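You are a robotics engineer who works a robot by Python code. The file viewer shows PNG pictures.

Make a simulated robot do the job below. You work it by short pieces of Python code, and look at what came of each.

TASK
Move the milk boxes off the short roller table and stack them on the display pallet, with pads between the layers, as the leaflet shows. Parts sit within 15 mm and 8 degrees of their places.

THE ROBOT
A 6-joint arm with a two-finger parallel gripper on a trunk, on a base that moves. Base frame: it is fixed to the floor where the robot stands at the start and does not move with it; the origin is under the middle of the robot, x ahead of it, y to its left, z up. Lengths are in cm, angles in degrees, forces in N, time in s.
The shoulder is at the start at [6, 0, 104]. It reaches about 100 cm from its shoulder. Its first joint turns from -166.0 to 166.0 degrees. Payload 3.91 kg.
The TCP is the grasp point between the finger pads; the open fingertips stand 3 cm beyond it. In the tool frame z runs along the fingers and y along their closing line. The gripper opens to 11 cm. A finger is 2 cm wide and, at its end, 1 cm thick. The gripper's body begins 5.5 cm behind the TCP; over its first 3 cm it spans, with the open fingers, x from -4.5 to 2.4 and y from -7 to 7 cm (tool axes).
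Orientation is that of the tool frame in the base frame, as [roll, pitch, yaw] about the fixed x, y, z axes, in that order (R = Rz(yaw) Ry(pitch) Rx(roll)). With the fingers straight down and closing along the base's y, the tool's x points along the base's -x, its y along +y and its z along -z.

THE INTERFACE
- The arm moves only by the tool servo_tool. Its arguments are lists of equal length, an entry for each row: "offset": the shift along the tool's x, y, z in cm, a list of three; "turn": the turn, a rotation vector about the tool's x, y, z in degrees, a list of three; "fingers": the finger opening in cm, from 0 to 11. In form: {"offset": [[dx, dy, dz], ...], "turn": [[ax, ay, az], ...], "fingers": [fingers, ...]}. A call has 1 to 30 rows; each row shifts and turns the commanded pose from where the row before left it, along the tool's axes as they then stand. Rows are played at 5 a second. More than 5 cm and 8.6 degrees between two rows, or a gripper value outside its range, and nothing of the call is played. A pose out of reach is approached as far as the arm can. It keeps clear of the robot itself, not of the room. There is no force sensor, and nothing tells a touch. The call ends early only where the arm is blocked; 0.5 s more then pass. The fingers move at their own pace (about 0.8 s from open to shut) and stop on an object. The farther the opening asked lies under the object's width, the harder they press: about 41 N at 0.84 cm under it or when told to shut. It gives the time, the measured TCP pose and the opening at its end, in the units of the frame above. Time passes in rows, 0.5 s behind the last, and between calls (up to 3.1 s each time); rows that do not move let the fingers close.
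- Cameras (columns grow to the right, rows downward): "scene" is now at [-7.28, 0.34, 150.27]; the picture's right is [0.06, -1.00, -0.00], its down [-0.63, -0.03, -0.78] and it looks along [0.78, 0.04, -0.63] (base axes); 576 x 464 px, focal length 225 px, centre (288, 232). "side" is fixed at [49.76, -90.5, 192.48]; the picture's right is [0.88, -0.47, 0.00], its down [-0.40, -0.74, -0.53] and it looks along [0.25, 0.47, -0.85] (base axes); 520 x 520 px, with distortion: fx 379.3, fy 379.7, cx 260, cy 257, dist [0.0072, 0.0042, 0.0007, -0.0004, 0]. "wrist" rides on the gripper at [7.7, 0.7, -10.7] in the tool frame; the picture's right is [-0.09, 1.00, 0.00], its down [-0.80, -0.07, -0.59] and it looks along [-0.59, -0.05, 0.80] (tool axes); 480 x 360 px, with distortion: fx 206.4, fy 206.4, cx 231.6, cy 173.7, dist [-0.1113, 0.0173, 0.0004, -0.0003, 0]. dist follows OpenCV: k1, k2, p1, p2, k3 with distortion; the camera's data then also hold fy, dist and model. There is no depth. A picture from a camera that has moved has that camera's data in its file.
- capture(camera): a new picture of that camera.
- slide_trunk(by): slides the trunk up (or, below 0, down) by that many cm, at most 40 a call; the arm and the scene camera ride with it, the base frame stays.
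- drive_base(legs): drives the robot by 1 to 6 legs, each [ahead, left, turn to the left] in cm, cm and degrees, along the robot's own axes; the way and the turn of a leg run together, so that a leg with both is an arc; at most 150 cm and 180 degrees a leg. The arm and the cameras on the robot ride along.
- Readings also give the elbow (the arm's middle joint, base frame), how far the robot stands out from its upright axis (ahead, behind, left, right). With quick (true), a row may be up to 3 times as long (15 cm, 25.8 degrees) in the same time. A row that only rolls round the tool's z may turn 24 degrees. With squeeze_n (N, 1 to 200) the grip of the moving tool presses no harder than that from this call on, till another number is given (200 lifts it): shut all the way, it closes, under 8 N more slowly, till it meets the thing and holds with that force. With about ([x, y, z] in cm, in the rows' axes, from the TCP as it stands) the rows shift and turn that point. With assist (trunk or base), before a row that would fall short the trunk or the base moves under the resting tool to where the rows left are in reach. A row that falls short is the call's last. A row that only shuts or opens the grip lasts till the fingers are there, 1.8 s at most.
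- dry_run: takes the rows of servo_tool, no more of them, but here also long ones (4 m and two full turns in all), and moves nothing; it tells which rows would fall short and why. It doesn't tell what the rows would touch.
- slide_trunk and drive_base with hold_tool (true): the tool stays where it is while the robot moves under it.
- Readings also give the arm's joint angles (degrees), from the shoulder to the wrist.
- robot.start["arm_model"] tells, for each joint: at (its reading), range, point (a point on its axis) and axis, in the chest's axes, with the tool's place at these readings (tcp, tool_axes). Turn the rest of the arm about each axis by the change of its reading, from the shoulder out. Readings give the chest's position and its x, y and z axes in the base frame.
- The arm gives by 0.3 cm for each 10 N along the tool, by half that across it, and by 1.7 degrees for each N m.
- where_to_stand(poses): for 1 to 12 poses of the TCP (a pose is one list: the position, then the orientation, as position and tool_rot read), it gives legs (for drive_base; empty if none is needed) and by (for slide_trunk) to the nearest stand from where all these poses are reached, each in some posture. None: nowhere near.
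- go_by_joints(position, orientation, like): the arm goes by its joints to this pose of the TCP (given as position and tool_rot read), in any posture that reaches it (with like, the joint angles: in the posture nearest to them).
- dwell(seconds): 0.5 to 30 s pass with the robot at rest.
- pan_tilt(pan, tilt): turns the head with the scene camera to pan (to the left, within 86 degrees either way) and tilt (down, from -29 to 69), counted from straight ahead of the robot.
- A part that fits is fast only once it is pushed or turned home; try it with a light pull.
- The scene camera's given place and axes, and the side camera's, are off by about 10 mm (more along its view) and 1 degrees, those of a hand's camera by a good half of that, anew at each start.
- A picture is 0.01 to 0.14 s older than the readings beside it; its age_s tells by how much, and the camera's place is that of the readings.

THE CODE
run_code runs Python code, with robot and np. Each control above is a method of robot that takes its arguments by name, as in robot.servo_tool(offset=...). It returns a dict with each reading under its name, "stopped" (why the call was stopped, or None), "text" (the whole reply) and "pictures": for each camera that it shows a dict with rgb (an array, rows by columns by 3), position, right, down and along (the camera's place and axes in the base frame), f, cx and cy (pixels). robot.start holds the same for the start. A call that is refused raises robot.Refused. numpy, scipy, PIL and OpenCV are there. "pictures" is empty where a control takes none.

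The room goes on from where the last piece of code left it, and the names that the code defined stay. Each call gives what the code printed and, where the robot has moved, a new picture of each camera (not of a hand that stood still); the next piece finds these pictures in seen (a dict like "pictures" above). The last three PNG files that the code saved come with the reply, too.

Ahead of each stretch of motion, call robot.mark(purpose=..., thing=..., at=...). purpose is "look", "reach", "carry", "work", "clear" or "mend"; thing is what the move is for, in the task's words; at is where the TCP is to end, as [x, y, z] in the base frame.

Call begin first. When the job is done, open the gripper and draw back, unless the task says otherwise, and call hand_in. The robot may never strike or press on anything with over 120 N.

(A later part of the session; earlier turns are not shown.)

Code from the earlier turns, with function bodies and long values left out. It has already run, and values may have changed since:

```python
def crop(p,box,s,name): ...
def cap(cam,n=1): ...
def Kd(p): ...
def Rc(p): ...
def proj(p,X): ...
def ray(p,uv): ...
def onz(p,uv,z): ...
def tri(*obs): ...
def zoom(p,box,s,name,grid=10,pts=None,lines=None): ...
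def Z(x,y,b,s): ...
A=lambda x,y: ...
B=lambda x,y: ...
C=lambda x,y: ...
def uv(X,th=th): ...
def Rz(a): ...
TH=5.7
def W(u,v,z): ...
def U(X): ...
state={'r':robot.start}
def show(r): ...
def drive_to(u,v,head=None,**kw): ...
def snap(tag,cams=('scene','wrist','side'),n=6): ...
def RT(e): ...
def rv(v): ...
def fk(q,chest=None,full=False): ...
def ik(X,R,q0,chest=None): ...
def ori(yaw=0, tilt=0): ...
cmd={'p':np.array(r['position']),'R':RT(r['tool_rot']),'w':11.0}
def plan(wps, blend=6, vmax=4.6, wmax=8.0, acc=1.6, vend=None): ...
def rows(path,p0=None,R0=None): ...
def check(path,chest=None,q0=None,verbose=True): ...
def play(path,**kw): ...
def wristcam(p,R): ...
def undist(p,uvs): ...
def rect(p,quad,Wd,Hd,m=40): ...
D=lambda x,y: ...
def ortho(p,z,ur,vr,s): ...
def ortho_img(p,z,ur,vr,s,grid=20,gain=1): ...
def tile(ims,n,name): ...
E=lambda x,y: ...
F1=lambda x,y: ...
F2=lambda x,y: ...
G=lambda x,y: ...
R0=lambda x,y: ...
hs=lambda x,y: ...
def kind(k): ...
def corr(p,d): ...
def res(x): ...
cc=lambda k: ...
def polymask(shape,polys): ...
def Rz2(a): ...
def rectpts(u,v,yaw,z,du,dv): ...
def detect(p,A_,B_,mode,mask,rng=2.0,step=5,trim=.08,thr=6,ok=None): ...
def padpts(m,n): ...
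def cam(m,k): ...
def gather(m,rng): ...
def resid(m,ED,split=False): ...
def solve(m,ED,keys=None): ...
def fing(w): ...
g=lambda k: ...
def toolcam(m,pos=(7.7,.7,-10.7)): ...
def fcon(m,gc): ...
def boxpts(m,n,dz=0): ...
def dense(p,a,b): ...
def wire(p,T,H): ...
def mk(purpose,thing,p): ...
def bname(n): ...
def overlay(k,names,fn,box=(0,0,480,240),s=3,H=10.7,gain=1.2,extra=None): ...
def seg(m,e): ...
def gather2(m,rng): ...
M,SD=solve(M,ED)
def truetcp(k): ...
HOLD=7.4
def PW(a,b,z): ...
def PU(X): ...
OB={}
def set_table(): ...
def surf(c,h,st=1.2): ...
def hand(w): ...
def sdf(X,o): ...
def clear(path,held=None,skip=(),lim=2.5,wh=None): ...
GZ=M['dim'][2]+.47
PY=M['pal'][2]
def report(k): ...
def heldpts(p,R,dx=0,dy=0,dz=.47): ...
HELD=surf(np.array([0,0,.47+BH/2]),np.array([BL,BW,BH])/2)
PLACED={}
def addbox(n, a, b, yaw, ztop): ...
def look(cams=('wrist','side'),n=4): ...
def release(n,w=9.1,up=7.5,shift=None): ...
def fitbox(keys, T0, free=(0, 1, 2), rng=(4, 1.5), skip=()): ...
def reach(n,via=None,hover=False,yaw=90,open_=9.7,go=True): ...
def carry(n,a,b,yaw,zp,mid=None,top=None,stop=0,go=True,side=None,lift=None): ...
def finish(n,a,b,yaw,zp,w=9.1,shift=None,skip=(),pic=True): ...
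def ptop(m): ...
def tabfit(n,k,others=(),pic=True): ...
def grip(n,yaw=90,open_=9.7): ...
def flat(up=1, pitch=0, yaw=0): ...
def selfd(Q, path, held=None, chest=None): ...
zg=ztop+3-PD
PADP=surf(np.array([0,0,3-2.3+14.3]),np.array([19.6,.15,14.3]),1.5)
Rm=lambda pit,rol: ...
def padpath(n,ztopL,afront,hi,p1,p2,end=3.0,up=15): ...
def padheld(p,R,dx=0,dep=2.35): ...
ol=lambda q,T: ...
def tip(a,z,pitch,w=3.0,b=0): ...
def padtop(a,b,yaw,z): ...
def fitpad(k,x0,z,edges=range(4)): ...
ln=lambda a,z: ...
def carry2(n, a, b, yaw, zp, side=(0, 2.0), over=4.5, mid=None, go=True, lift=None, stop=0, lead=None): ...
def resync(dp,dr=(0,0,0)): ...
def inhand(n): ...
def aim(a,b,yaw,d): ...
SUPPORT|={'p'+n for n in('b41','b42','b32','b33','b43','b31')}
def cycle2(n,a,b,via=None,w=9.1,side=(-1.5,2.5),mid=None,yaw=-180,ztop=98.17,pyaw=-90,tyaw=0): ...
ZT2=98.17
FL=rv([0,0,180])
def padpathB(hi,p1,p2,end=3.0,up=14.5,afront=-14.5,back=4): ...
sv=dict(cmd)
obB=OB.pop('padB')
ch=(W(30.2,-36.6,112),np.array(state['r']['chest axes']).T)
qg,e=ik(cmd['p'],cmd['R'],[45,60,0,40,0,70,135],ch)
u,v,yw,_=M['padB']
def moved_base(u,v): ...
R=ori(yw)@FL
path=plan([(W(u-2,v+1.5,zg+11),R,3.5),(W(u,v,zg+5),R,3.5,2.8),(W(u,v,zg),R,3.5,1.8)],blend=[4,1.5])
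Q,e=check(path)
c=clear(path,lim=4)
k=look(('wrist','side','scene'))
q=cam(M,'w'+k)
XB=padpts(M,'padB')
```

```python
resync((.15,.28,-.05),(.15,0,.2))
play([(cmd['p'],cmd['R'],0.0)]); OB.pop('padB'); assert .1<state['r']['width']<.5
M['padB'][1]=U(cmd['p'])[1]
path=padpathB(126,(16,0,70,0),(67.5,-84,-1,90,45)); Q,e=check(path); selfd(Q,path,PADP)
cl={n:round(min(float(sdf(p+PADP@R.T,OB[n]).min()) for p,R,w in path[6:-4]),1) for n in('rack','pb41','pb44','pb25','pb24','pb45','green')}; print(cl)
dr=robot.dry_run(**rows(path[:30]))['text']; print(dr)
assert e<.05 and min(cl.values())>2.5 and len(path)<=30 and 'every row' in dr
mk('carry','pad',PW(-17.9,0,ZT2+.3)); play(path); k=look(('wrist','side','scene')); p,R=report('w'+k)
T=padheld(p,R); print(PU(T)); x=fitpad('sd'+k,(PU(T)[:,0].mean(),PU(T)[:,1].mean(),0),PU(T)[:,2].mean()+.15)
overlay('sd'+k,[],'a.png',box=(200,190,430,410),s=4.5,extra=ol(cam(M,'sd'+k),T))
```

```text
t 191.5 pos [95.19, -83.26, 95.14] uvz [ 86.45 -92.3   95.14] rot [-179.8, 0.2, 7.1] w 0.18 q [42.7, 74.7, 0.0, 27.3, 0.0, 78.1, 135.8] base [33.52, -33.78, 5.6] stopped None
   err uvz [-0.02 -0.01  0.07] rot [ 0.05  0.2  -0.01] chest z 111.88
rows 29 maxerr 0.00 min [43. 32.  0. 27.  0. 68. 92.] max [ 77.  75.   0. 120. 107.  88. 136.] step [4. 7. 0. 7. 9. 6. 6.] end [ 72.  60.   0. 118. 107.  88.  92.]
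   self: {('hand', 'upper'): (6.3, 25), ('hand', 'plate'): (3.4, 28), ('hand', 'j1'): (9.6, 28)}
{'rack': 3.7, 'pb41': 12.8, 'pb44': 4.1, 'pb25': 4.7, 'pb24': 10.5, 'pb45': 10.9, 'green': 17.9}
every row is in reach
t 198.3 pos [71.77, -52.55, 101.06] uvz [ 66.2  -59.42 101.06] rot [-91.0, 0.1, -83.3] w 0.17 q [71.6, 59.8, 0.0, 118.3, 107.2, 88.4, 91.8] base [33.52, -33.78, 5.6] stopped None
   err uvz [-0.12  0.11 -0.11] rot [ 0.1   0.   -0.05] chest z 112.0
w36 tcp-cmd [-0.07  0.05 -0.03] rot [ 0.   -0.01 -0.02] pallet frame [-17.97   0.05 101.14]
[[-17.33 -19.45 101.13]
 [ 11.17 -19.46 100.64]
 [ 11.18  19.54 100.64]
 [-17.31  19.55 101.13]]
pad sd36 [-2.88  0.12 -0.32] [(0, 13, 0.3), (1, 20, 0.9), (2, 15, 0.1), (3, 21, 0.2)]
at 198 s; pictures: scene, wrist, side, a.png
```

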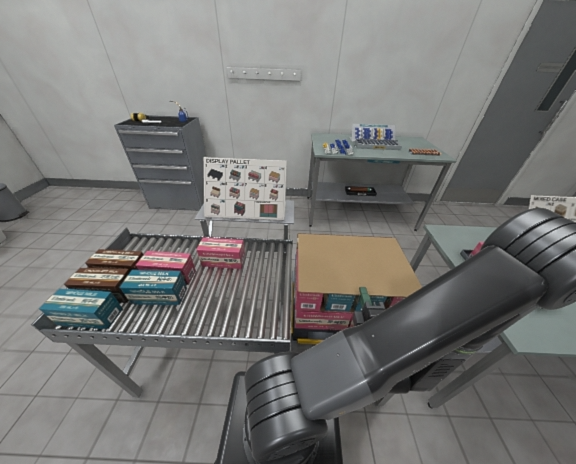

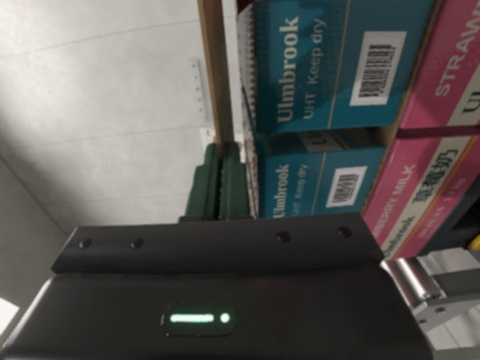

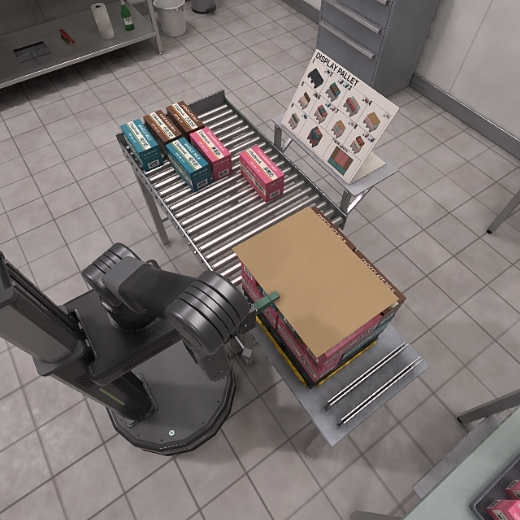

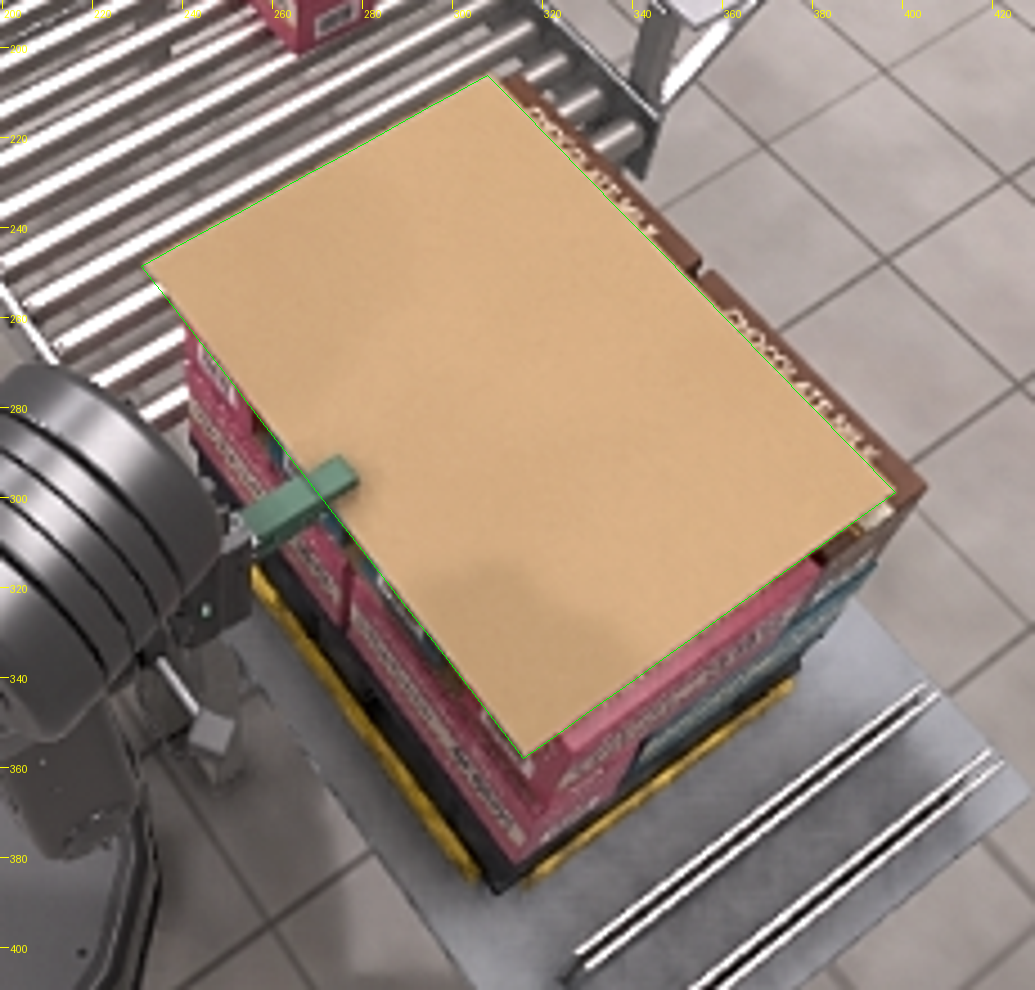

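```python
def tipB(a,z,pitch,w=3.0,b=0):
    R=flat(-1,pitch); return PW(a,b,z)-R@np.array([0,-w/2,3]),R,w
play(plan([(PW(-17.9,-.1,ZT2+.28),flat(-1,0),0,1.2)],vend=.15))
OB['pad2']=(PW(-3.0,0,ZT2+.15),Rz(TH+PY),np.array([14.3,19.6,.15]))
p,R=cmd['p'],cmd['R']; cmd['w']=3.0
path=[(p,R,3.0)]+plan([tipB(-18.3,ZT2+1.4,12)+(2,),tipB(-18.3,ZT2+.1,20)+(1.5,)],blend=.5); cmd['w']=0
check(path); c=clear(path,lim=1.5,wh=3); assert all(d[0]>.2 for d in c.values())
mk('reach','pad',path[-1][0]); play(path); k=look(('wrist','side')); p,R=report('w'+k)
print('corner',PU(p+R@[0,-1.5,3]))
x=fitpad('sd'+k,(-3,0,0),ZT2+.3)
q=cam(M,'w'+k); ln=lambda a,z:proj(q,[PW(a,b,z) for b in np.linspace(-8,7,12)])
overlay('w'+k,[],'a.png',box=(130,0,330,230),s=5,extra=[ln(x[0]-14.33,ZT2+.3),ln(x[0]-14.33,ZT2)])
```

```text
t 199.3 pos [71.93, -52.76, 98.57] uvz [ 66.33 -59.64  98.57] rot [-89.5, 0.1, -83.4] w 0.17 q [71.6, 66.0, 0.0, 116.0, 107.2, 91.1, 88.1] base [33.52, -33.78, 5.6] stopped None
   err uvz [ 0.02 -0.01  0.12] rot [ 0.11 -0.5  -0.15] chest z 112.02
rows 9 maxerr 0.00 min [ 72.  53.   0. 116. 101.  69.  88.] max [ 77.  66.   0. 120. 107.  91.  97.] step [2. 2. 0. 1. 2. 3. 1.] end [ 76.  53.   0. 120. 101.  69.  97.]
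   near: {('hand', 'pb24'): (0.54, 1), ('hand', 'pb21'): (0.39, 1), ('hand', 'pad2'): (0.87, 9)}
t 202.0 pos [68.08, -53.17, 97.84] uvz [ 62.46 -59.67  97.84] rot [-109.8, -0.2, -83.5] w 2.95 q [75.8, 52.8, 0.0, 120.8, 101.0, 68.8, 96.3] base [33.52, -33.78, 5.6] stopped None
   err uvz [-0.12 -0.07 -0.05] rot [-0.2  -0.2  -0.25] chest z 112.0
w37 tcp-cmd [ 0.01  0.05 -0.06] rot [-0.26 -0.16 -0.17] pallet frame [-21.62   0.05  97.83]
corner [-18.29   0.04  98.22]
pad sd37 [-2.77  0.06 -0.11] [(0, 13, -0.1), (1, 19, -0.0), (2, 15, -0.1), (3, 20, -0.0)]
at 202 s; pictures: scene, wrist, side, a.png
```

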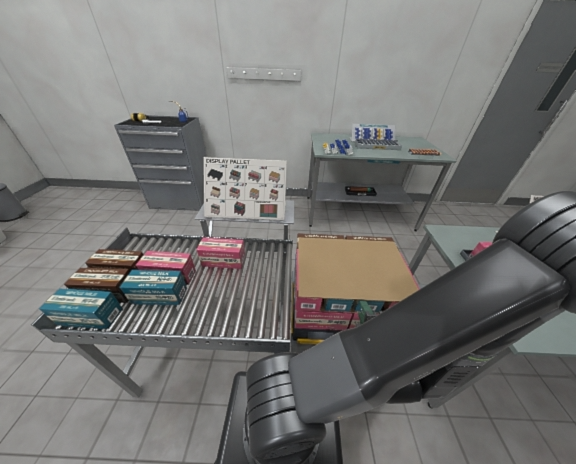

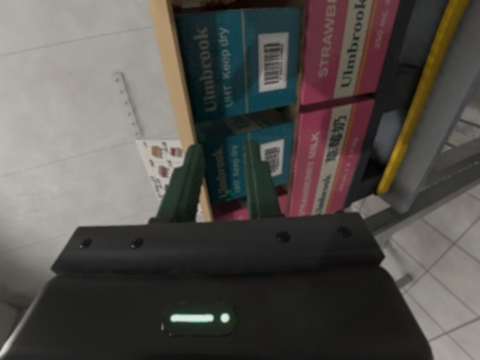

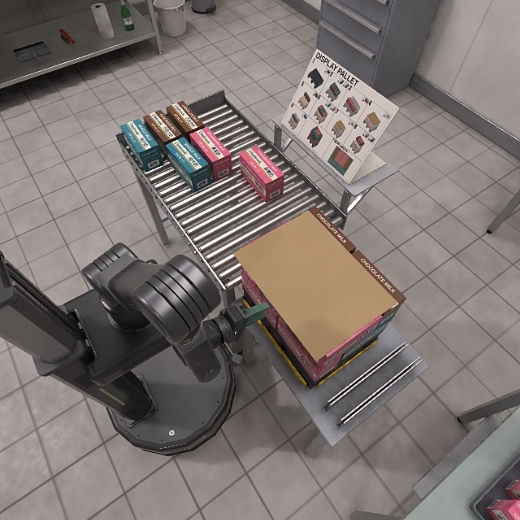

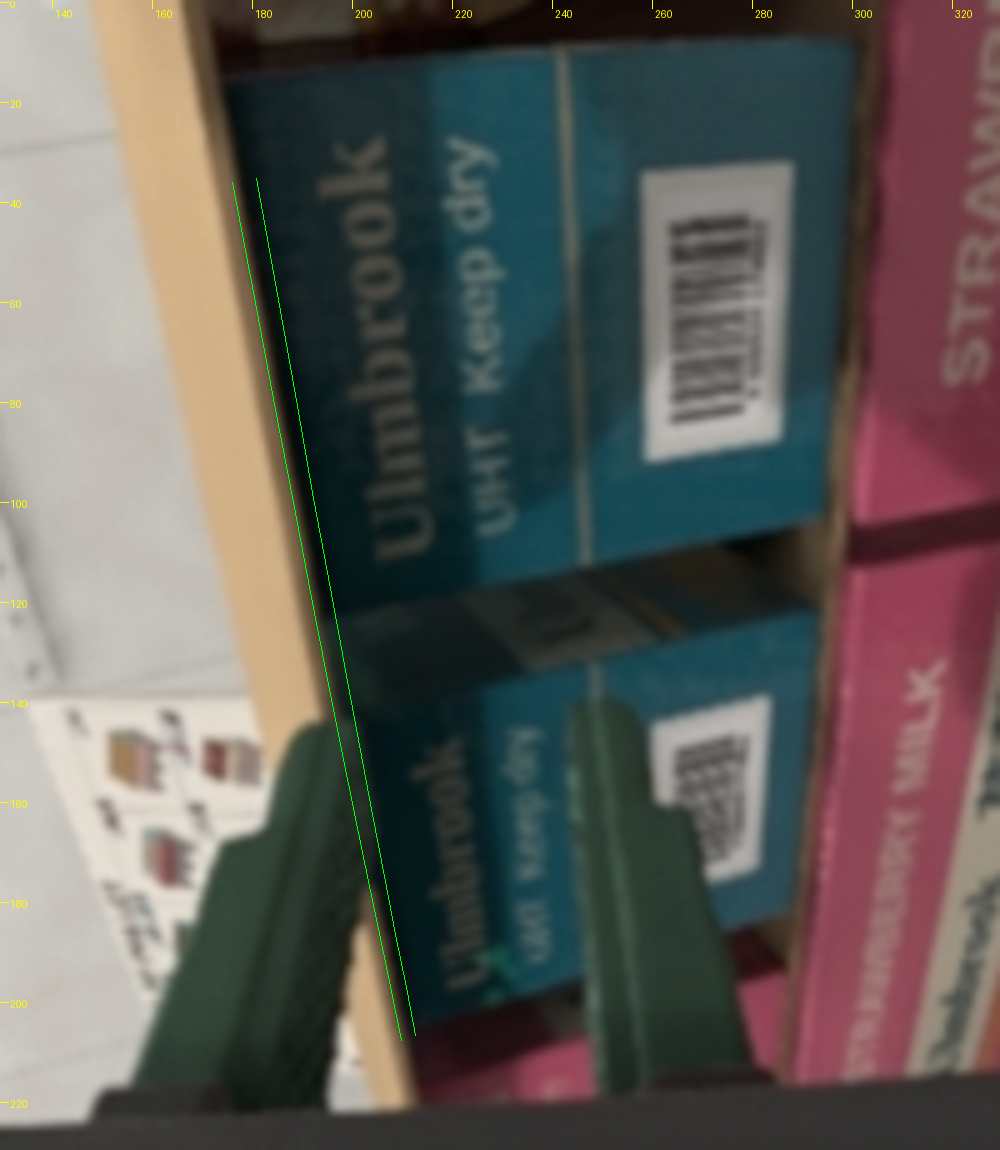

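```python
path=plan([tipB(-15.6,ZT2+.23,20)+(1.0,),tipB(-14.4,ZT2+.26,20)+(.7,)],blend=.3,vend=.15)
mk('work','pad',path[-1][0]); play(path); k=look(('wrist','side')); p,R=report('w'+k); print('corner',PU(p+R@[0,-1.5,3]))
x=fitpad('sd'+k,(0,0,0),ZT2+.4)
overlay('sd'+k,[],'a.png',box=(200,190,430,410),s=4.2,extra=ol(cam(M,'sd'+k),padtop(0,0,0,ZT2+.4)))
# stands for the last layer
ZT3=ZT2+.4+11.2
for bu,bv in((35,-20),(36,-19),(35.5,-18)):
    ch=(W(bu+.3,bv-.1,112),np.array(state['r']['chest axes']).T); out=[]
    for P_,R_ in ((W(*M['b13'][:2],GZ),ori(90)),(W(*M['b13'][:2],GZ+16),ori(90)),(W(*M['b11'][:2],GZ),ori(90)),(PW(5.1,-15.7,ZT3+.5),ori(PY)),(PW(5.1,-15.7,ZT3+7.5),ori(PY)),(PW(-10.6,-10.2,ZT3+7.5),ori(90+PY))):
        q,e=ik(P_,R_,[0,60,0,40,0,70,-40],ch); out.append((round(q[3]),round(q[6]),round(e,1)))
    print(bu,bv,out,np.hypot(63.5-bu,-33-bv)-28.4)
```

```text
t 203.4 pos [72.0, -52.69, 98.0] uvz [ 66.41 -59.58  98.  ] rot [-109.8, -0.2, -83.6] w 2.95 q [68.8, 52.2, 0.0, 119.2, 107.2, 67.4, 98.4] base [33.52, -33.78, 5.6] stopped None
   err uvz [-0.07 -0.05 -0.05] rot [-0.2  -0.2  -0.35] chest z 112.0
w38 tcp-cmd [ 0.01  0.01 -0.13] rot [-0.21 -0.23 -0.14] pallet frame [-17.73   0.01  97.92]
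corner [-14.4    0.01  98.32]
pad sd38 [-0.07 -0.01  0.07] [(0, 13, -0.2), (1, 19, 0.2), (2, 15, -0.2), (3, 20, 0.2)]
35 -20 [(22, -34, np.float64(0.0)), (18, -34, np.float64(0.0)), (59, -19, np.float64(0.0)), (24, -45, np.float64(0.0)), (14, -45, np.float64(0.0)), (58, -142, np.float64(0.0))] 2.9249102153541706
36 -19 [(28, -34, np.float64(0.0)), (25, -34, np.float64(0.0)), (62, -18, np.float64(0.0)), (24, -46, np.float64(0.0)), (13, -46, np.float64(0.0)), (57, -143, np.float64(0.0))] 2.4585482484189463
35.5 -18 [(30, -35, np.float64(0.0)), (27, -35, np.float64(0.0)), (64, -19, np.float64(0.0)), (19, -46, np.float64(0.0)), (6, -46, np.float64(0.0)), (55, -143, np.float64(0.0))] 3.3647603485371818
at 203 s; pictures: scene, wrist, side, a.png
```

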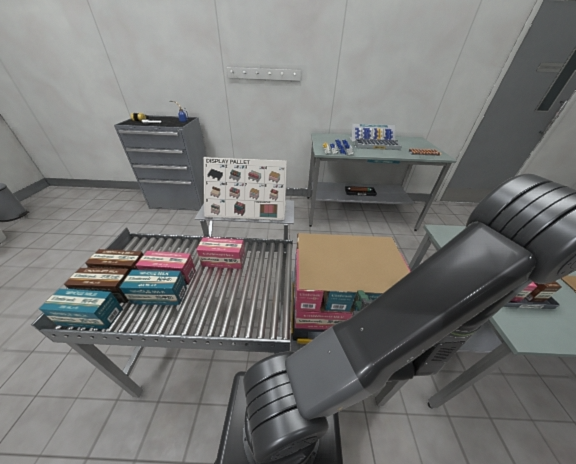

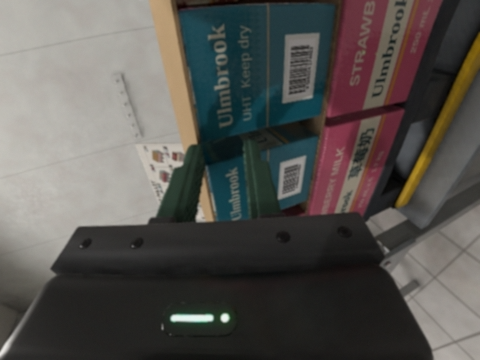

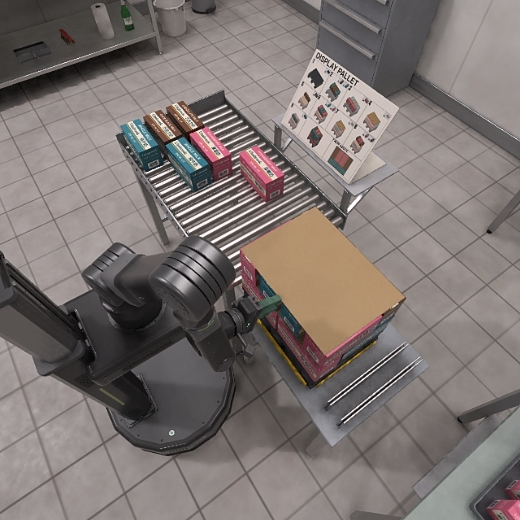

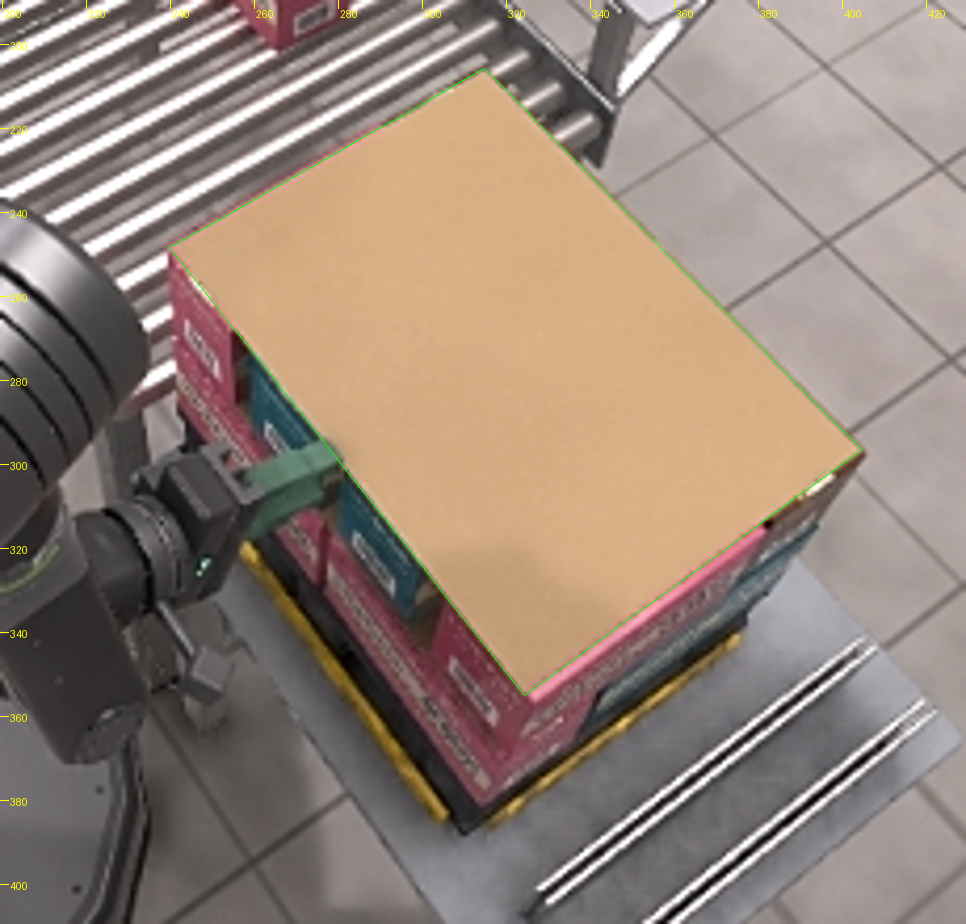

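```python
OB['pad2']=(PW(0,0,ZT2+.25),Rz(TH+PY),np.array([14.33,19.6,.15])); SUPPORT|={'pad2'}|{'p'+n for n in('b44','b35','b25','b24','b21','b45')}
p0=cmd['p'].copy()
path=plan([(p0+W(-1.8,0,1.2),cmd['R'],3.0,2),(PW(-18.5,1,104),flat(-1,36),4.5,3.2),(W(69,-58,108),flat(-1,62),7,2.7),(W(76,-48,108),flat(-1,90),9.7,4.2)],blend=[1.2,4,5],vend=.6); Q,e=check(path); c=clear(path); selfd(Q,path)
assert e<.05 and all(d[0]>.3 for d in c.values()) and np.abs(np.diff(Q,axis=0)).max()<25
mk('clear','pad',path[-1][0]); play(path)
mk('reach',bname('b13'),W(*M['b13'][:2],GZ)); moved_base(35.2,-20.2)
reach('b13',yaw=90,hover=True); k=look(); p,R=report('w'+k); tabfit('b13',k,('b12','b11'))
```

```text
rows 15 maxerr 19.84 min [ 18.  20.   0. 115.  62.   6.  98.] max [ 70.  52.   0. 121. 107.  67. 172.] step [ 6.  8.  0.  2. 11.  8. 15.] end [ 18.  31.   0. 118.  78.   6. 172.]
   near: {('hand', 'pb24'): (0.88, 1), ('hand', 'pb21'): (0.77, 1), ('hand', 'pad2'): (0.67, 1)}
   self: {('hand', 'plate'): (3.9, 0), ('hand', 'j1'): (9.1, 3), ('hand', 'upper'): (5.6, 1)}
Traceback (most recent call last):
  File "code63", line 5, in <module>
    assert e<.05 and all(d[0]>.3 for d in c.values()) and np.abs(np.diff(Q,axis=0)).max()<25
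           ^^^^^^^^^^^^^^^^^^^^^^^^^^^^^^^^^^^^^^^^^^^^^^^^^^^^^^^^^^^^^^^^^^^^^^^^^^^^^^^^^
AssertionError
at 203 s; pictures: none, as the robot has not moved
```

```python
path=plan([(p0+W(-1.8,0,1.2),cmd['R'],3.0,2),(PW(-19,1,105),Rm(56,76)@FL,4.5,3.6),(W(70,-57,109),Rm(26,28)@FL,7,4.2),(W(76,-48,108),Rm(0,-25)@FL,9.7)],blend=[1.2,4,5],vend=.6); Q,e=check(path); c=clear(path); selfd(Q,path); print(Q[::2].round())
assert e<.05 and all(d[0]>.3 for d in c.values()) and np.abs(np.diff(Q,axis=0)).max()<25
mk('clear','pad',path[-1][0]); play(path)
mk('reach',bname('b13'),W(*M['b13'][:2],GZ)); moved_base(35.2,-20.2)
reach('b13',yaw=-90,hover=True); k=look(); p,R=report('w'+k); tabfit('b13',k,('b12','b11'))
```

```text
rows 21 maxerr 0.00 min [ 7. 16.  0. 99. -0. 33. 98.] max [ 71.  52.   0. 121. 107.  67. 160.] step [ 4.  7.  0.  2. 10.  6.  6.] end [  7.  25.   0.  99.  -0.  56. 147.]
   near: {('hand', 'pb24'): (0.86, 1), ('hand', 'pb21'): (0.76, 1), ('hand', 'pad2'): (0.66, 1)}
   self: {('hand', 'plate'): (3.9, 0), ('hand', 'j1'): (9.5, 0), ('hand', 'upper'): (5.5, 2)}
[[ 69.  52.   0. 119. 107.  67.  98.]
 [ 71.  47.   0. 120. 102.  65. 102.]
 [ 65.  32.   0. 120.  95.  53. 112.]
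 [ 57.  24.   0. 118.  83.  44. 123.]
 [ 49.  20.   0. 115.  68.  38. 132.]
 [ 40.  17.   0. 112.  50.  34. 144.]
 [ 32.  16.   0. 111.  31.  33. 156.]
 [ 25.  17.   0. 109.  19.  37. 160.]
 [ 19.  19.   0. 106.  11.  43. 157.]
 [ 12.  22.   0. 103.   5.  49. 152.]
 [  7.  25.   0. 100.   1.  55. 148.]]
t 208.4 pos [80.33, -40.28, 107.86] uvz [ 75.93 -48.06 107.86] rot [-179.9, 0.0, 31.6] w 9.73 q [6.4, 25.2, 0.0, 99.3, 0.0, 55.4, 147.4] base [33.52, -33.78, 5.6] stopped None
   err uvz [-0.07 -0.06 -0.14] rot [ 0.09  0.04 -0.15] chest z 112.02
t 210.2 pos [83.61, -23.04, 108.02] uvz [ 80.91 -31.23 108.02] rot [-179.9, -0.1, 31.6] w 9.73 q [6.1, 25.1, 0.0, 99.4, -0.1, 55.4, 147.9] base [37.58, -16.45, 5.6] stopped None
base uv [ 35.76 -20.1    0.  ] reading-cmd [-0.86 -0.09  0.02] 5.520181803335608
rows 17 maxerr 0.00 min [-56.  25.   0.  22.  -0.  51. 146.] max [  6.  78.   0. 100.  -0.  80. 158.] step [ 6.  6.  0. 11.  0.  5.  2.] end [-56.  78.   0.  22.  -0.  80. 146.]
   near: {}
t 214.8 pos [84.76, 47.27, 94.19] uvz [89.04 38.62 94.19] rot [-179.7, -0.2, 95.4] w 9.73 q [-56.1, 77.5, 0.0, 23.3, 0.3, 79.2, 146.1] base [37.59, -16.48, 5.6] stopped None
   err uvz [-0.39  0.02  0.19] rot [ 0.2   0.3  -0.17] chest z 111.98
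w39 tcp-cmd [-0.43  0.15  0.11] rot [ 0.09  0.18 -0.18] pallet frame [ 6.58 97.84 94.11]
b13   fit [ 7.02 97.65 88.99 86.93] d [ 0.01 -0.04  0.17  0.  ] [('w39', 0, 26, -0.1), ('w39', 1, 11, -0.2), ('w39', 2, 27, -0.1), ('w39', 3, 9, -0.8)]
b12   fit [-3.87 97.65 90.64 86.93] d [-0.21 -0.04 -0.36  0.  ] [('w39', 0, 21, 0.1), ('w39', 1, 13, -0.1), ('w39', 2, 23, 0.1), ('w39', 3, 5, -1.0)]
b11   fit [-14.67  97.54  88.54  86.93] d [-0.32 -0.16  0.14  0.  ] [('w39', 0, 12, -0.0), ('w39', 2, 23, -0.1), ('w39', 3, 1, -0.0)]
at 215 s; pictures: scene, wrist, side, a.png
```

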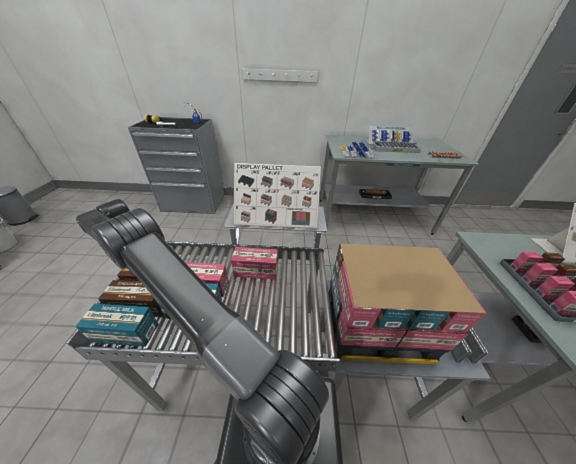

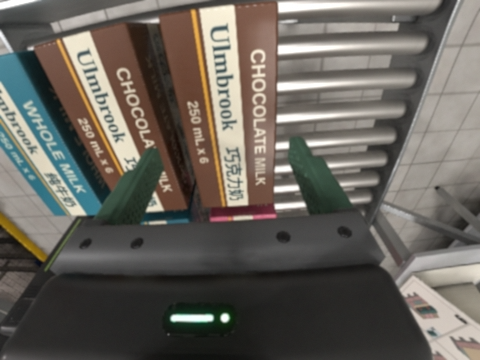

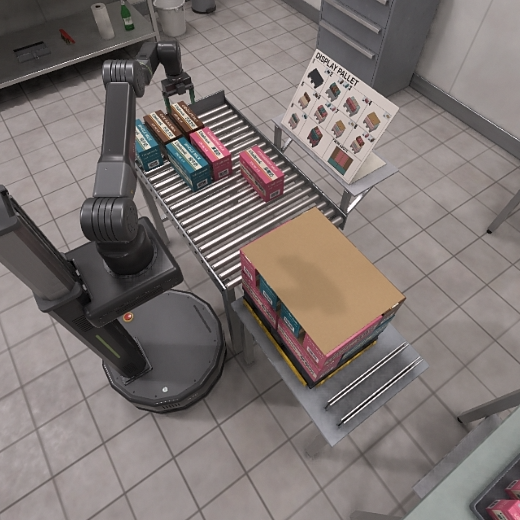

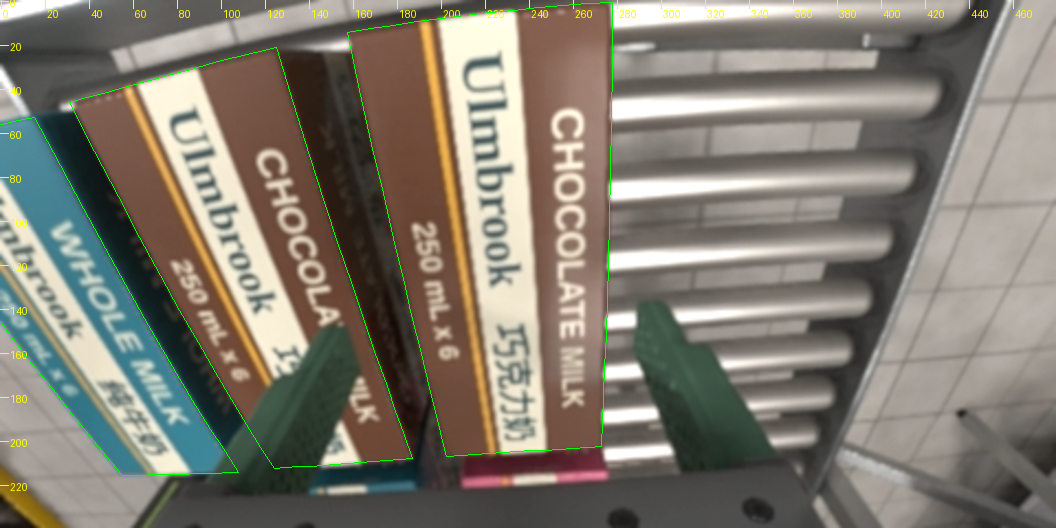

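```python
resync((-.42,.05,.08)); ZT3=109.7
grip('b13',yaw=-90); d=inhand('b13')
zp=ZT3+np.clip(d[2],.3,.6); a,b=aim(5.1,-15.65,-180,d)
path=carry2('b13',a,b,-180,zp,side=(-.5,4),over=3.5,lift=GZ+17,mid=[(PW(0,38,zp+5.5),ori(-150),HOLD)],go=False)
Q,e=check(path); selfd(Q,path,HELD); print([round(float(sdf(p+HELD@R.T,OB['pad2']).min()),1) for p,R,_ in path]); print(robot.dry_run(**rows(path[:30]))['text'])
```

```text
near: {('hand', 'b12'): (0.48, 5), ('hand', 'b13'): (0.51, 5)}
t 216.8 pos [85.0, 47.17, 87.41] uvz [89.26 38.49 87.41] rot [-179.8, -0.2, 95.5] w 8.6 q [-55.7, 83.0, 0.0, 22.5, 0.2, 74.4, 145.7] base [37.59, -16.48, 5.6] stopped None
   err uvz [-0.17 -0.07  0.01] rot [ 0.2   0.2  -0.24] chest z 111.98
w40 tcp-cmd [-0.03  0.   -0.13] rot [ 0.1   0.16 -0.31] pallet frame [ 6.99 97.65 87.27]
   fit [ 6.96 97.65 88.96 86.93] d [-0.06  0.   -0.03  0.  ] [('w40', 0, 22, -0.3), ('w40', 2, 25, -0.2)]
   in hand [-0.01 -0.03  0.34]
rows 32 maxerr 0.00 min [-56.  21.   0.  21.   0.  65. 135.] max [ 43.  83.   0.  92.   0.  94. 161.] step [ 7.  7.  0. 12.  0.  5.  4.] end [ 43.  64.   0.  25.   0.  91. 135.]
   near: {('hand', 'b12'): (1.18, 1), ('held', 'b12'): (1.93, 3), ('held', 'b23'): (1.7, 4), ('held', 'rollers'): (0.27, 1), ('held', 'pad2'): (-0.05, 32), ('held', 'pb44'): (0.15, 32), ('held', 'pb25'): (0.15, 32), ('held', 'pb24'): (1.76, 32)}
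rows 32 maxerr 0.00 min [-56.  21.   0.  21.   0.  65. 135.] max [ 43.  83.   0.  92.   0.  94. 161.] step [ 7.  7.  0. 12.  0.  5.  4.] end [ 43.  64.   0.  25.   0.  91. 135.]
   self: {}
[68.8, 68.5, 68.2, 68.0, 65.6, 60.9, 56.0, 51.1, 46.2, 41.5, 36.8, 32.2, 27.7, 23.3, 19.1, 15.1, 11.3, 7.7, 5.3, 5.1, 5.1, 5.0, 5.0, 4.9, 4.9, 4.8, 4.8, 4.2, 3.1, 1.8, 0.5, -0.0]
every row is in reach
at 217 s; pictures: scene, wrist, side
```

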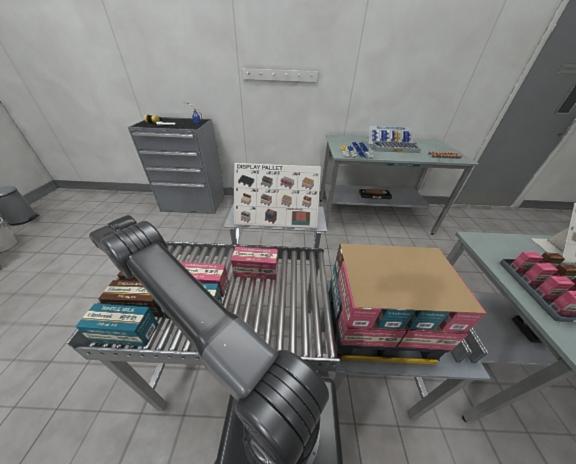

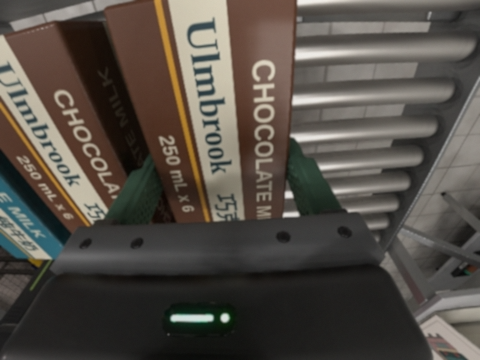

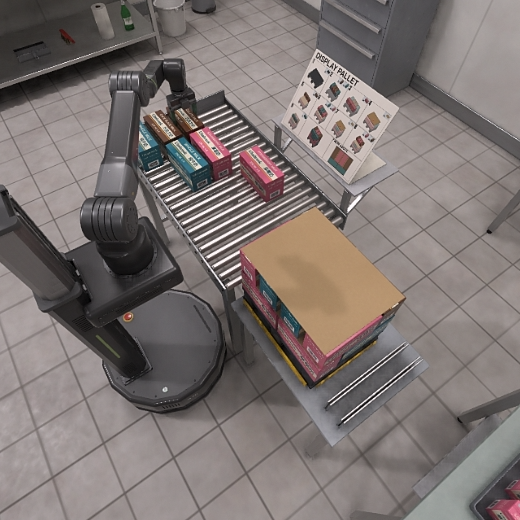

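```python
def settle(a,b,yaw,zp):
    k=look(('wrist',),2); p,R=report('w'+k); e=(p-cmd['p'])*.5+(np.array(state['r']['position'])-cmd['p'])*.5; e[2]=0
    play(plan([(PW(a,b,zp)-e*.8,ori(PY+yaw),HOLD,1.2)],vend=.15))
def release(n,w=9.1,up=7.0,shift=None):
    p=cmd['p'].copy(); R=cmd['R']; mk('clear',bname(n),p+[0,0,up]); w0=cmd['w']; cmd['w']=w
    path=[(p,R,w)]+plan([(p+[0,0,3.2],R,w,2.2),(p+[0,0,up],R,w)],blend=1,vend=1.0); cmd['w']=w0
    assert check(path,verbose=False)[1]<.05; play(path)
mk('carry',bname('b13'),PW(a,b,zp)); play(path[:29]); settle(a,b,-180,zp)
k=finish('b13',5.1,-15.65,0,ZT3+.47,w=9.7)
x,T=fitbox(['w'+k],PLACED['b13'],free=(0,1,2,3)); x,T=fitbox(['sd'+k],PLACED['b13'],free=(0,1,2),rng=(1.5,1.5))
```

```text
t 223.8 pos [96.19, -64.69, 113.48] uvz [ 89.29 -73.92 113.48] rot [-179.7, 0.0, 6.7] w 8.6 q [42.8, 61.0, 0.0, 25.8, 0.0, 93.2, 136.0] base [37.59, -16.48, 5.6] stopped None
   err uvz [-0.2   0.04  0.05] rot [ 0.3   0.01 -0.05] chest z 112.05
w41 tcp-cmd [-0.02  0.05 -0.12] rot [ 0.42  0.08 -0.01] pallet frame [  4.98 -14.81 113.31]
t 225.1 pos [96.38, -65.46, 110.19] uvz [ 89.4  -74.71 110.19] rot [-179.9, -0.2, 6.7] w 8.6 q [43.3, 62.9, 0.0, 27.3, 0.1, 89.6, 135.6] base [37.59, -16.48, 5.6] stopped None
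   err uvz [-0.29  0.08  0.15] rot [ 0.1  -0.2  -0.05] chest z 112.05
t 227.5 pos [96.34, -65.57, 117.01] uvz [ 89.35 -74.81 117.01] rot [-179.8, -0.2, 6.6] w 9.67 q [43.3, 62.5, 0.0, 17.5, 0.1, 100.0, 135.6] base [37.59, -16.48, 5.6] stopped None
   err uvz [-0.34 -0.02 -0.03] rot [ 0.2  -0.2  -0.15] chest z 112.01
w42 tcp-cmd [-0.29  0.04 -0.18] rot [ 0.36 -0.08 -0.2 ] pallet frame [  4.91 -15.65 116.86]
   fit [  4.85 -15.61   0.01 109.7 ] d [-0.25  0.04  0.01  0.  ] [('w42', 0, 26, 0.4), ('w42', 1, 9, 0.1), ('w42', 2, 27, 0.3), ('w42', 3, 9, 0.7)]
   fit [  4.86 -15.6   -0.03 109.59] d [ 0.    0.01 -0.03 -0.11] [('w42', 0, 26, 0.1), ('w42', 1, 9, -0.0), ('w42', 2, 27, 0.0), ('w42', 3, 9, 0.0)]
   fit [  5.04 -15.87   0.83 109.7 ] d [ 0.18 -0.26  0.82  0.  ] [('sd42', 0, 8, -0.0), ('sd42', 1, 5, 0.4), ('sd42', 2, 9, -0.0), ('sd42', 3, 5, -0.0)]
at 228 s; pictures: scene, wrist, side, a.png
```

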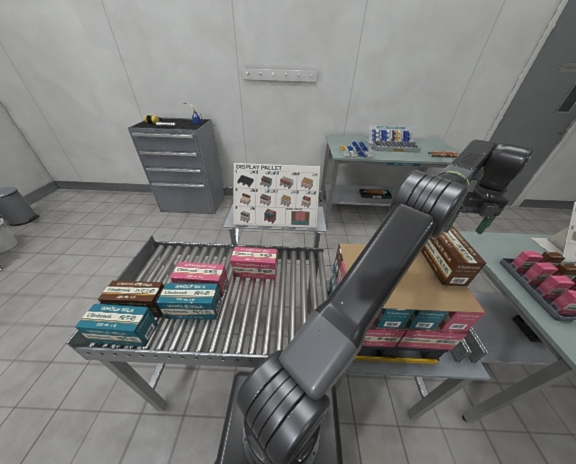

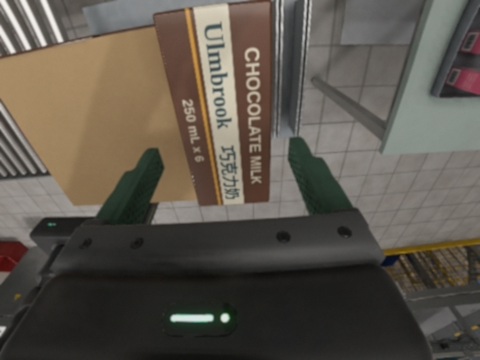

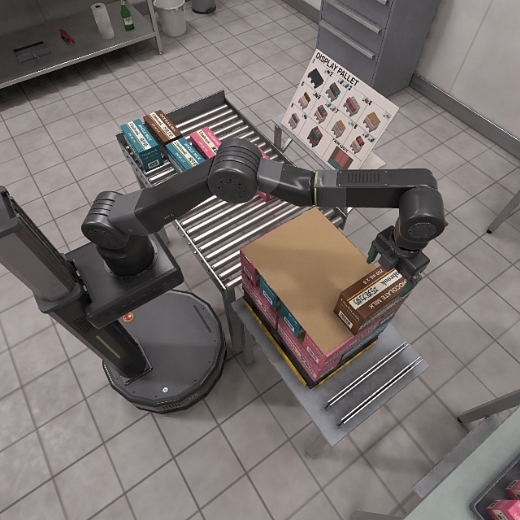

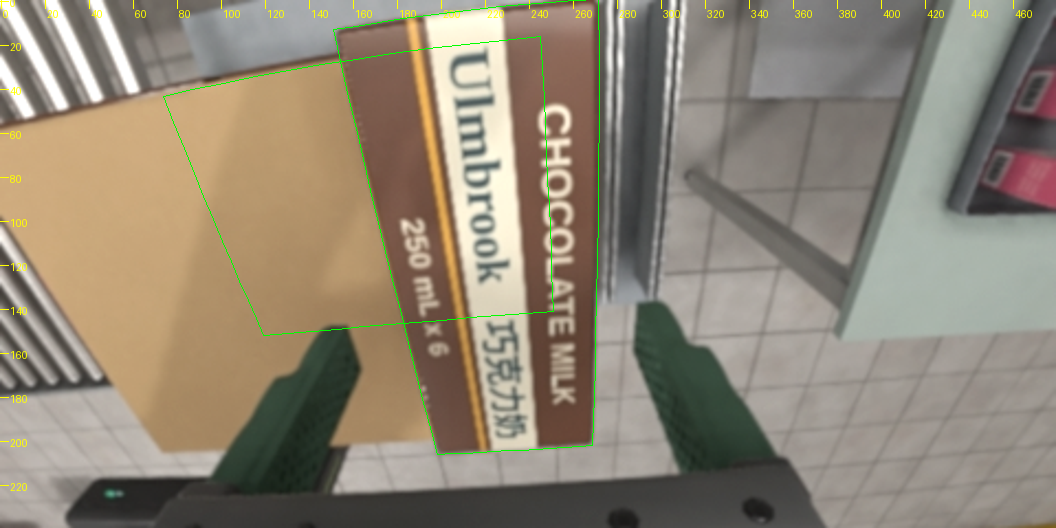

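```python
resync((-.18,0,-.05)); ZT3=109.65; addbox('b13',4.95,-15.7,0,ZT3)
M['b23'][:2]=[89.75,17.25]; set_table()
def cycle3(n,a,b,via,w=9.1,side=(-.5,3),mid=None,yaw=-180,tyaw=0,over=3.5):
    reach(n,yaw=-90,via=via); d=inhand(n); d[0]=np.clip(d[0],-.6,.6)
    zp=ZT3+np.clip(d[2],.3,.6); aa,bb=aim(a,b,yaw,d)
    path=carry2(n,aa,bb,yaw,zp,side=side,mid=mid,go=False,over=over,lift=GZ+17)
    cl=min([sdf(p+HELD@R.T,OB[m]).min() for p,R,_ in path[:-6] for m in OB if m[:2] in('pb','pa')]+[9]); print('   transit clearance',cl); assert cl>1.2
    c=clear(path,HELD,wh=8.6); assert all(d[0]>.25 or (k_[0]=='held' and k_[1] in SUPPORT) for k_,d in c.items())
    mk('carry',bname(n),path[-1][0]); assert check(path,verbose=False)[1]<.05
    if len(path)<=30: play(path)
    else: play(path[:-3]); settle(aa,bb,yaw,zp)
    return finish(n,a,b,tyaw,ZT3+.47,w=w)
k=cycle3('b23',5.05,-5.2,via=[(PW(3,30,115),ori(-135),9.7)],mid=[(PW(2,38,115.5),ori(-155),HOLD)])
```

```text
rows 26 maxerr 0.00 min [-44.  26.   0.  18.  -0.  50. 129.] max [ 43.  65.   0.  89.   0. 100. 138.] step [ 6.  6.  0. 11.  0.  5.  2.] end [-44.  65.   0.  66.  -0.  50. 135.]
   near: {('hand', 'b22'): (0.32, 26), ('hand', 'b23'): (0.51, 26)}
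t 233.8 pos [87.6, 26.17, 87.42] uvz [89.77 17.34 87.42] rot [-179.9, 0.2, 94.7] w 8.57 q [-44.1, 64.6, 0.0, 65.8, -0.2, 49.9, 135.1] base [37.59, -16.48, 5.6] stopped None
   err uvz [0.02 0.09 0.02] rot [-0.2   0.1  -0.19] chest z 111.9
w43 tcp-cmd [0.05 0.02 0.06] rot [-0.33  0.07 -0.27] pallet frame [ 7.   76.36 87.46]
   fit [ 6.98 76.33 88.12 86.93] d [ 0.04 -0.   -0.02  0.  ] [('w43', 0, 23, -0.6), ('w43', 2, 25, -0.6)]
   in hand [-0.02 -0.01  0.53]
rows 26 maxerr 0.00 min [-44.  23.   0.  48.  -0.  50. 135.] max [ 37.  65.   0.  89.   0.  83. 160.] step [6. 4. 0. 7. 0. 5. 4.] end [ 37.  52.   0.  50.  -0.  79. 142.]
   near: {('hand', 'b22'): (0.87, 1), ('held', 'b22'): (1.26, 4), ('held', 'rollers'): (0.25, 1), ('hand', 'pb13'): (0.59, 26), ('held', 'pb13'): (1.82, 24), ('held', 'pb44'): (0.29, 26), ('held', 'pb24'): (0.29, 26), ('held', 'pad2'): (-0.11, 26), ('held', 'pb35'): (1.28, 26), ('held', 'pb25'): (1.8, 26), ('held', 'pb21'): (1.94, 26)}
   transit clearance 4.946241318942532
   near: {('hand', 'b22'): (0.87, 1), ('held', 'b22'): (1.26, 4), ('held', 'rollers'): (0.25, 1), ('hand', 'pb13'): (0.59, 26), ('held', 'pb13'): (1.82, 24), ('held', 'pb44'): (0.29, 26), ('held', 'pb24'): (0.29, 26), ('held', 'pad2'): (-0.11, 26), ('held', 'pb35'): (1.28, 26), ('held', 'pb25'): (1.8, 26), ('held', 'pb21'): (1.94, 26)}
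t 239.3 pos [95.18, -55.1, 110.17] uvz [ 89.24 -64.28 110.17] rot [179.9, 0.3, 6.8] w 8.57 q [36.4, 50.9, 0.0, 50.7, -0.4, 78.4, 142.4] base [37.59, -16.48, 5.6] stopped None
   err uvz [-0.14  0.02 -0.01] rot [-0.11  0.3   0.05] chest z 112.01
t 241.3 pos [95.25, -55.06, 117.33] uvz [ 89.31 -64.25 117.33] rot [180.0, 0.2, 6.8] w 9.06 q [36.4, 48.3, 0.0, 44.0, -0.3, 87.6, 142.3] base [37.59, -16.48, 5.6] stopped None
   err uvz [-0.07  0.06  0.15] rot [-0.    0.2   0.05] chest z 112.02
w44 tcp-cmd [ 0.02  0.11 -0.09] rot [0.1  0.25 0.05] pallet frame [  5.09  -5.1  117.08]
   fit [  4.97  -5.12   0.27 109.65] d [-0.08  0.08  0.27  0.  ] [('w44', 0, 26, 0.2), ('w44', 1, 10, 0.1), ('w44', 2, 26, 0.2), ('w44', 3, 9, 0.3)]
at 241 s; pictures: scene, wrist, side, a.png
```

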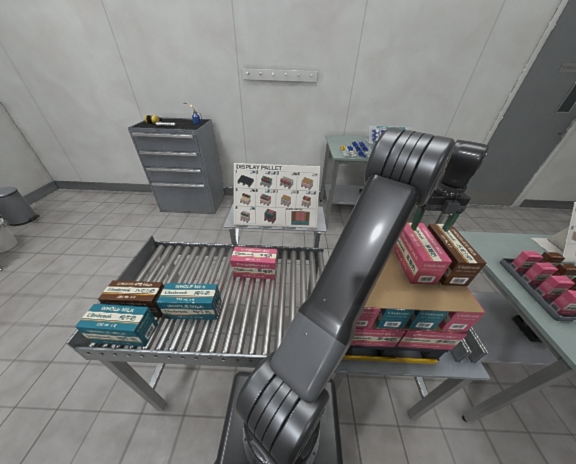

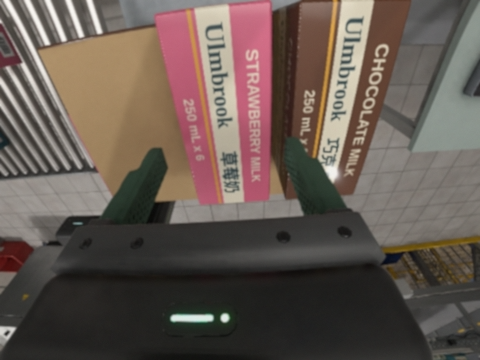

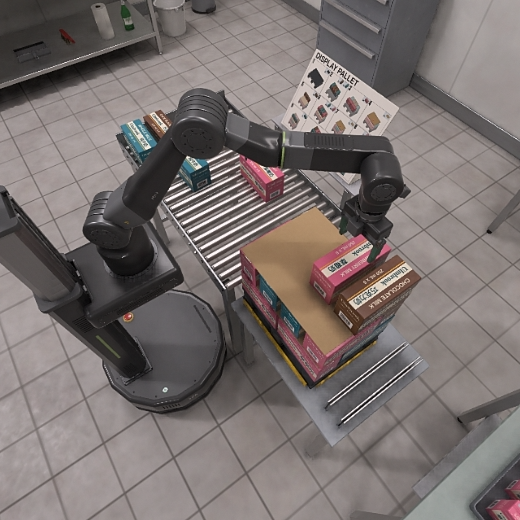

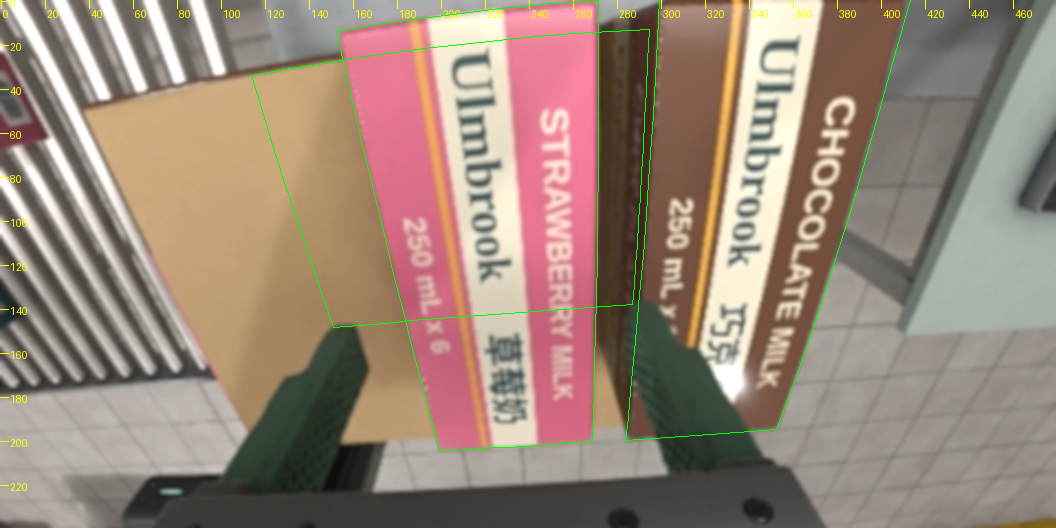

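```python
k=cycle3('b34',5.08,5.3,via=[(PW(8,32,114),ori(-120),9.7)],mid=[(PW(7,38,115.5),ori(-140),HOLD)])
```

```text
rows 20 maxerr 0.00 min [-22.  32.   0.  44.  -0.  50. 112.] max [ 36.  65.   0.  79.  -0.  88. 142.] step [5. 4. 0. 7. 0. 3. 3.] end [-22.  65.   0.  65.  -0.  50. 112.]
   near: {('hand', 'b34'): (0.51, 20)}
t 246.4 pos [100.71, 6.26, 87.41] uvz [100.83  -3.77  87.41] rot [-179.9, 0.0, 95.1] w 8.59 q [-21.7, 64.8, 0.0, 65.1, -0.1, 50.2, 112.1] base [37.59, -16.48, 5.6] stopped None
   err uvz [0.15 0.12 0.01] rot [ 0.    0.1  -0.13] chest z 111.97
w45 tcp-cmd [-0.02  0.12 -0.03] rot [-0.11  0.18  0.01] pallet frame [17.46 55.12 87.37]
   fit [17.44 55.   88.32 86.93] d [-0.04  0.   -0.16  0.  ] [('w45', 0, 22, -0.2), ('w45', 2, 23, -0.2)]
   in hand [-0.12 -0.01  0.44]
rows 21 maxerr 0.00 min [-22.  29.   0.  64.  -0.  50. 112.] max [ 29.  65.   0.  80.  -0.  76. 152.] step [6. 4. 0. 4. 0. 5. 6.] end [ 29.  43.   0.  66.  -0.  71. 150.]
   near: {('held', 'rollers'): (0.27, 1), ('hand', 'pb23'): (0.47, 21), ('held', 'pb23'): (1.7, 21), ('held', 'pb35'): (0.2, 21), ('held', 'pb21'): (0.2, 21), ('held', 'pad2'): (-0.1, 21), ('held', 'pb44'): (1.17, 21), ('held', 'pb24'): (1.8, 21), ('held', 'pb45'): (1.92, 21)}
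   transit clearance 4.908039858214954
   near: {('held', 'rollers'): (0.27, 1), ('hand', 'pb23'): (0.47, 21), ('held', 'pb23'): (1.7, 21), ('held', 'pb35'): (0.2, 21), ('held', 'pb21'): (0.2, 21), ('held', 'pad2'): (-0.1, 21), ('held', 'pb44'): (1.17, 21), ('held', 'pb24'): (1.8, 21), ('held', 'pb45'): (1.92, 21)}
t 251.0 pos [94.17, -44.62, 110.19] uvz [ 89.27 -53.75 110.19] rot [-179.8, 0.0, 6.7] w 8.59 q [28.3, 42.6, 0.0, 66.1, -0.1, 71.4, 150.6] base [37.59, -16.48, 5.6] stopped None
   err uvz [-0.04  0.05  0.1 ] rot [ 0.2   0.   -0.05] chest z 112.01
t 252.9 pos [94.04, -44.66, 117.04] uvz [ 89.14 -53.78 117.04] rot [-179.8, 0.0, 6.7] w 9.1 q [28.3, 39.1, 0.0, 60.2, -0.1, 80.7, 150.5] base [37.59, -16.48, 5.6] stopped None
   err uvz [-0.17  0.03 -0.05] rot [ 0.2   0.   -0.05] chest z 111.99
w46 tcp-cmd [-0.05  0.1   0.01] rot [ 0.37  0.08 -0.03] pallet frame [  5.15   5.4  117.1 ]
   fit [  5.12   5.47  -0.14 109.65] d [ 0.04  0.17 -0.14  0.  ] [('w46', 0, 26, 0.0), ('w46', 1, 8, -0.1), ('w46', 2, 27, 0.0), ('w46', 3, 9, -0.1)]
at 253 s; pictures: scene, wrist, side, a.png
```

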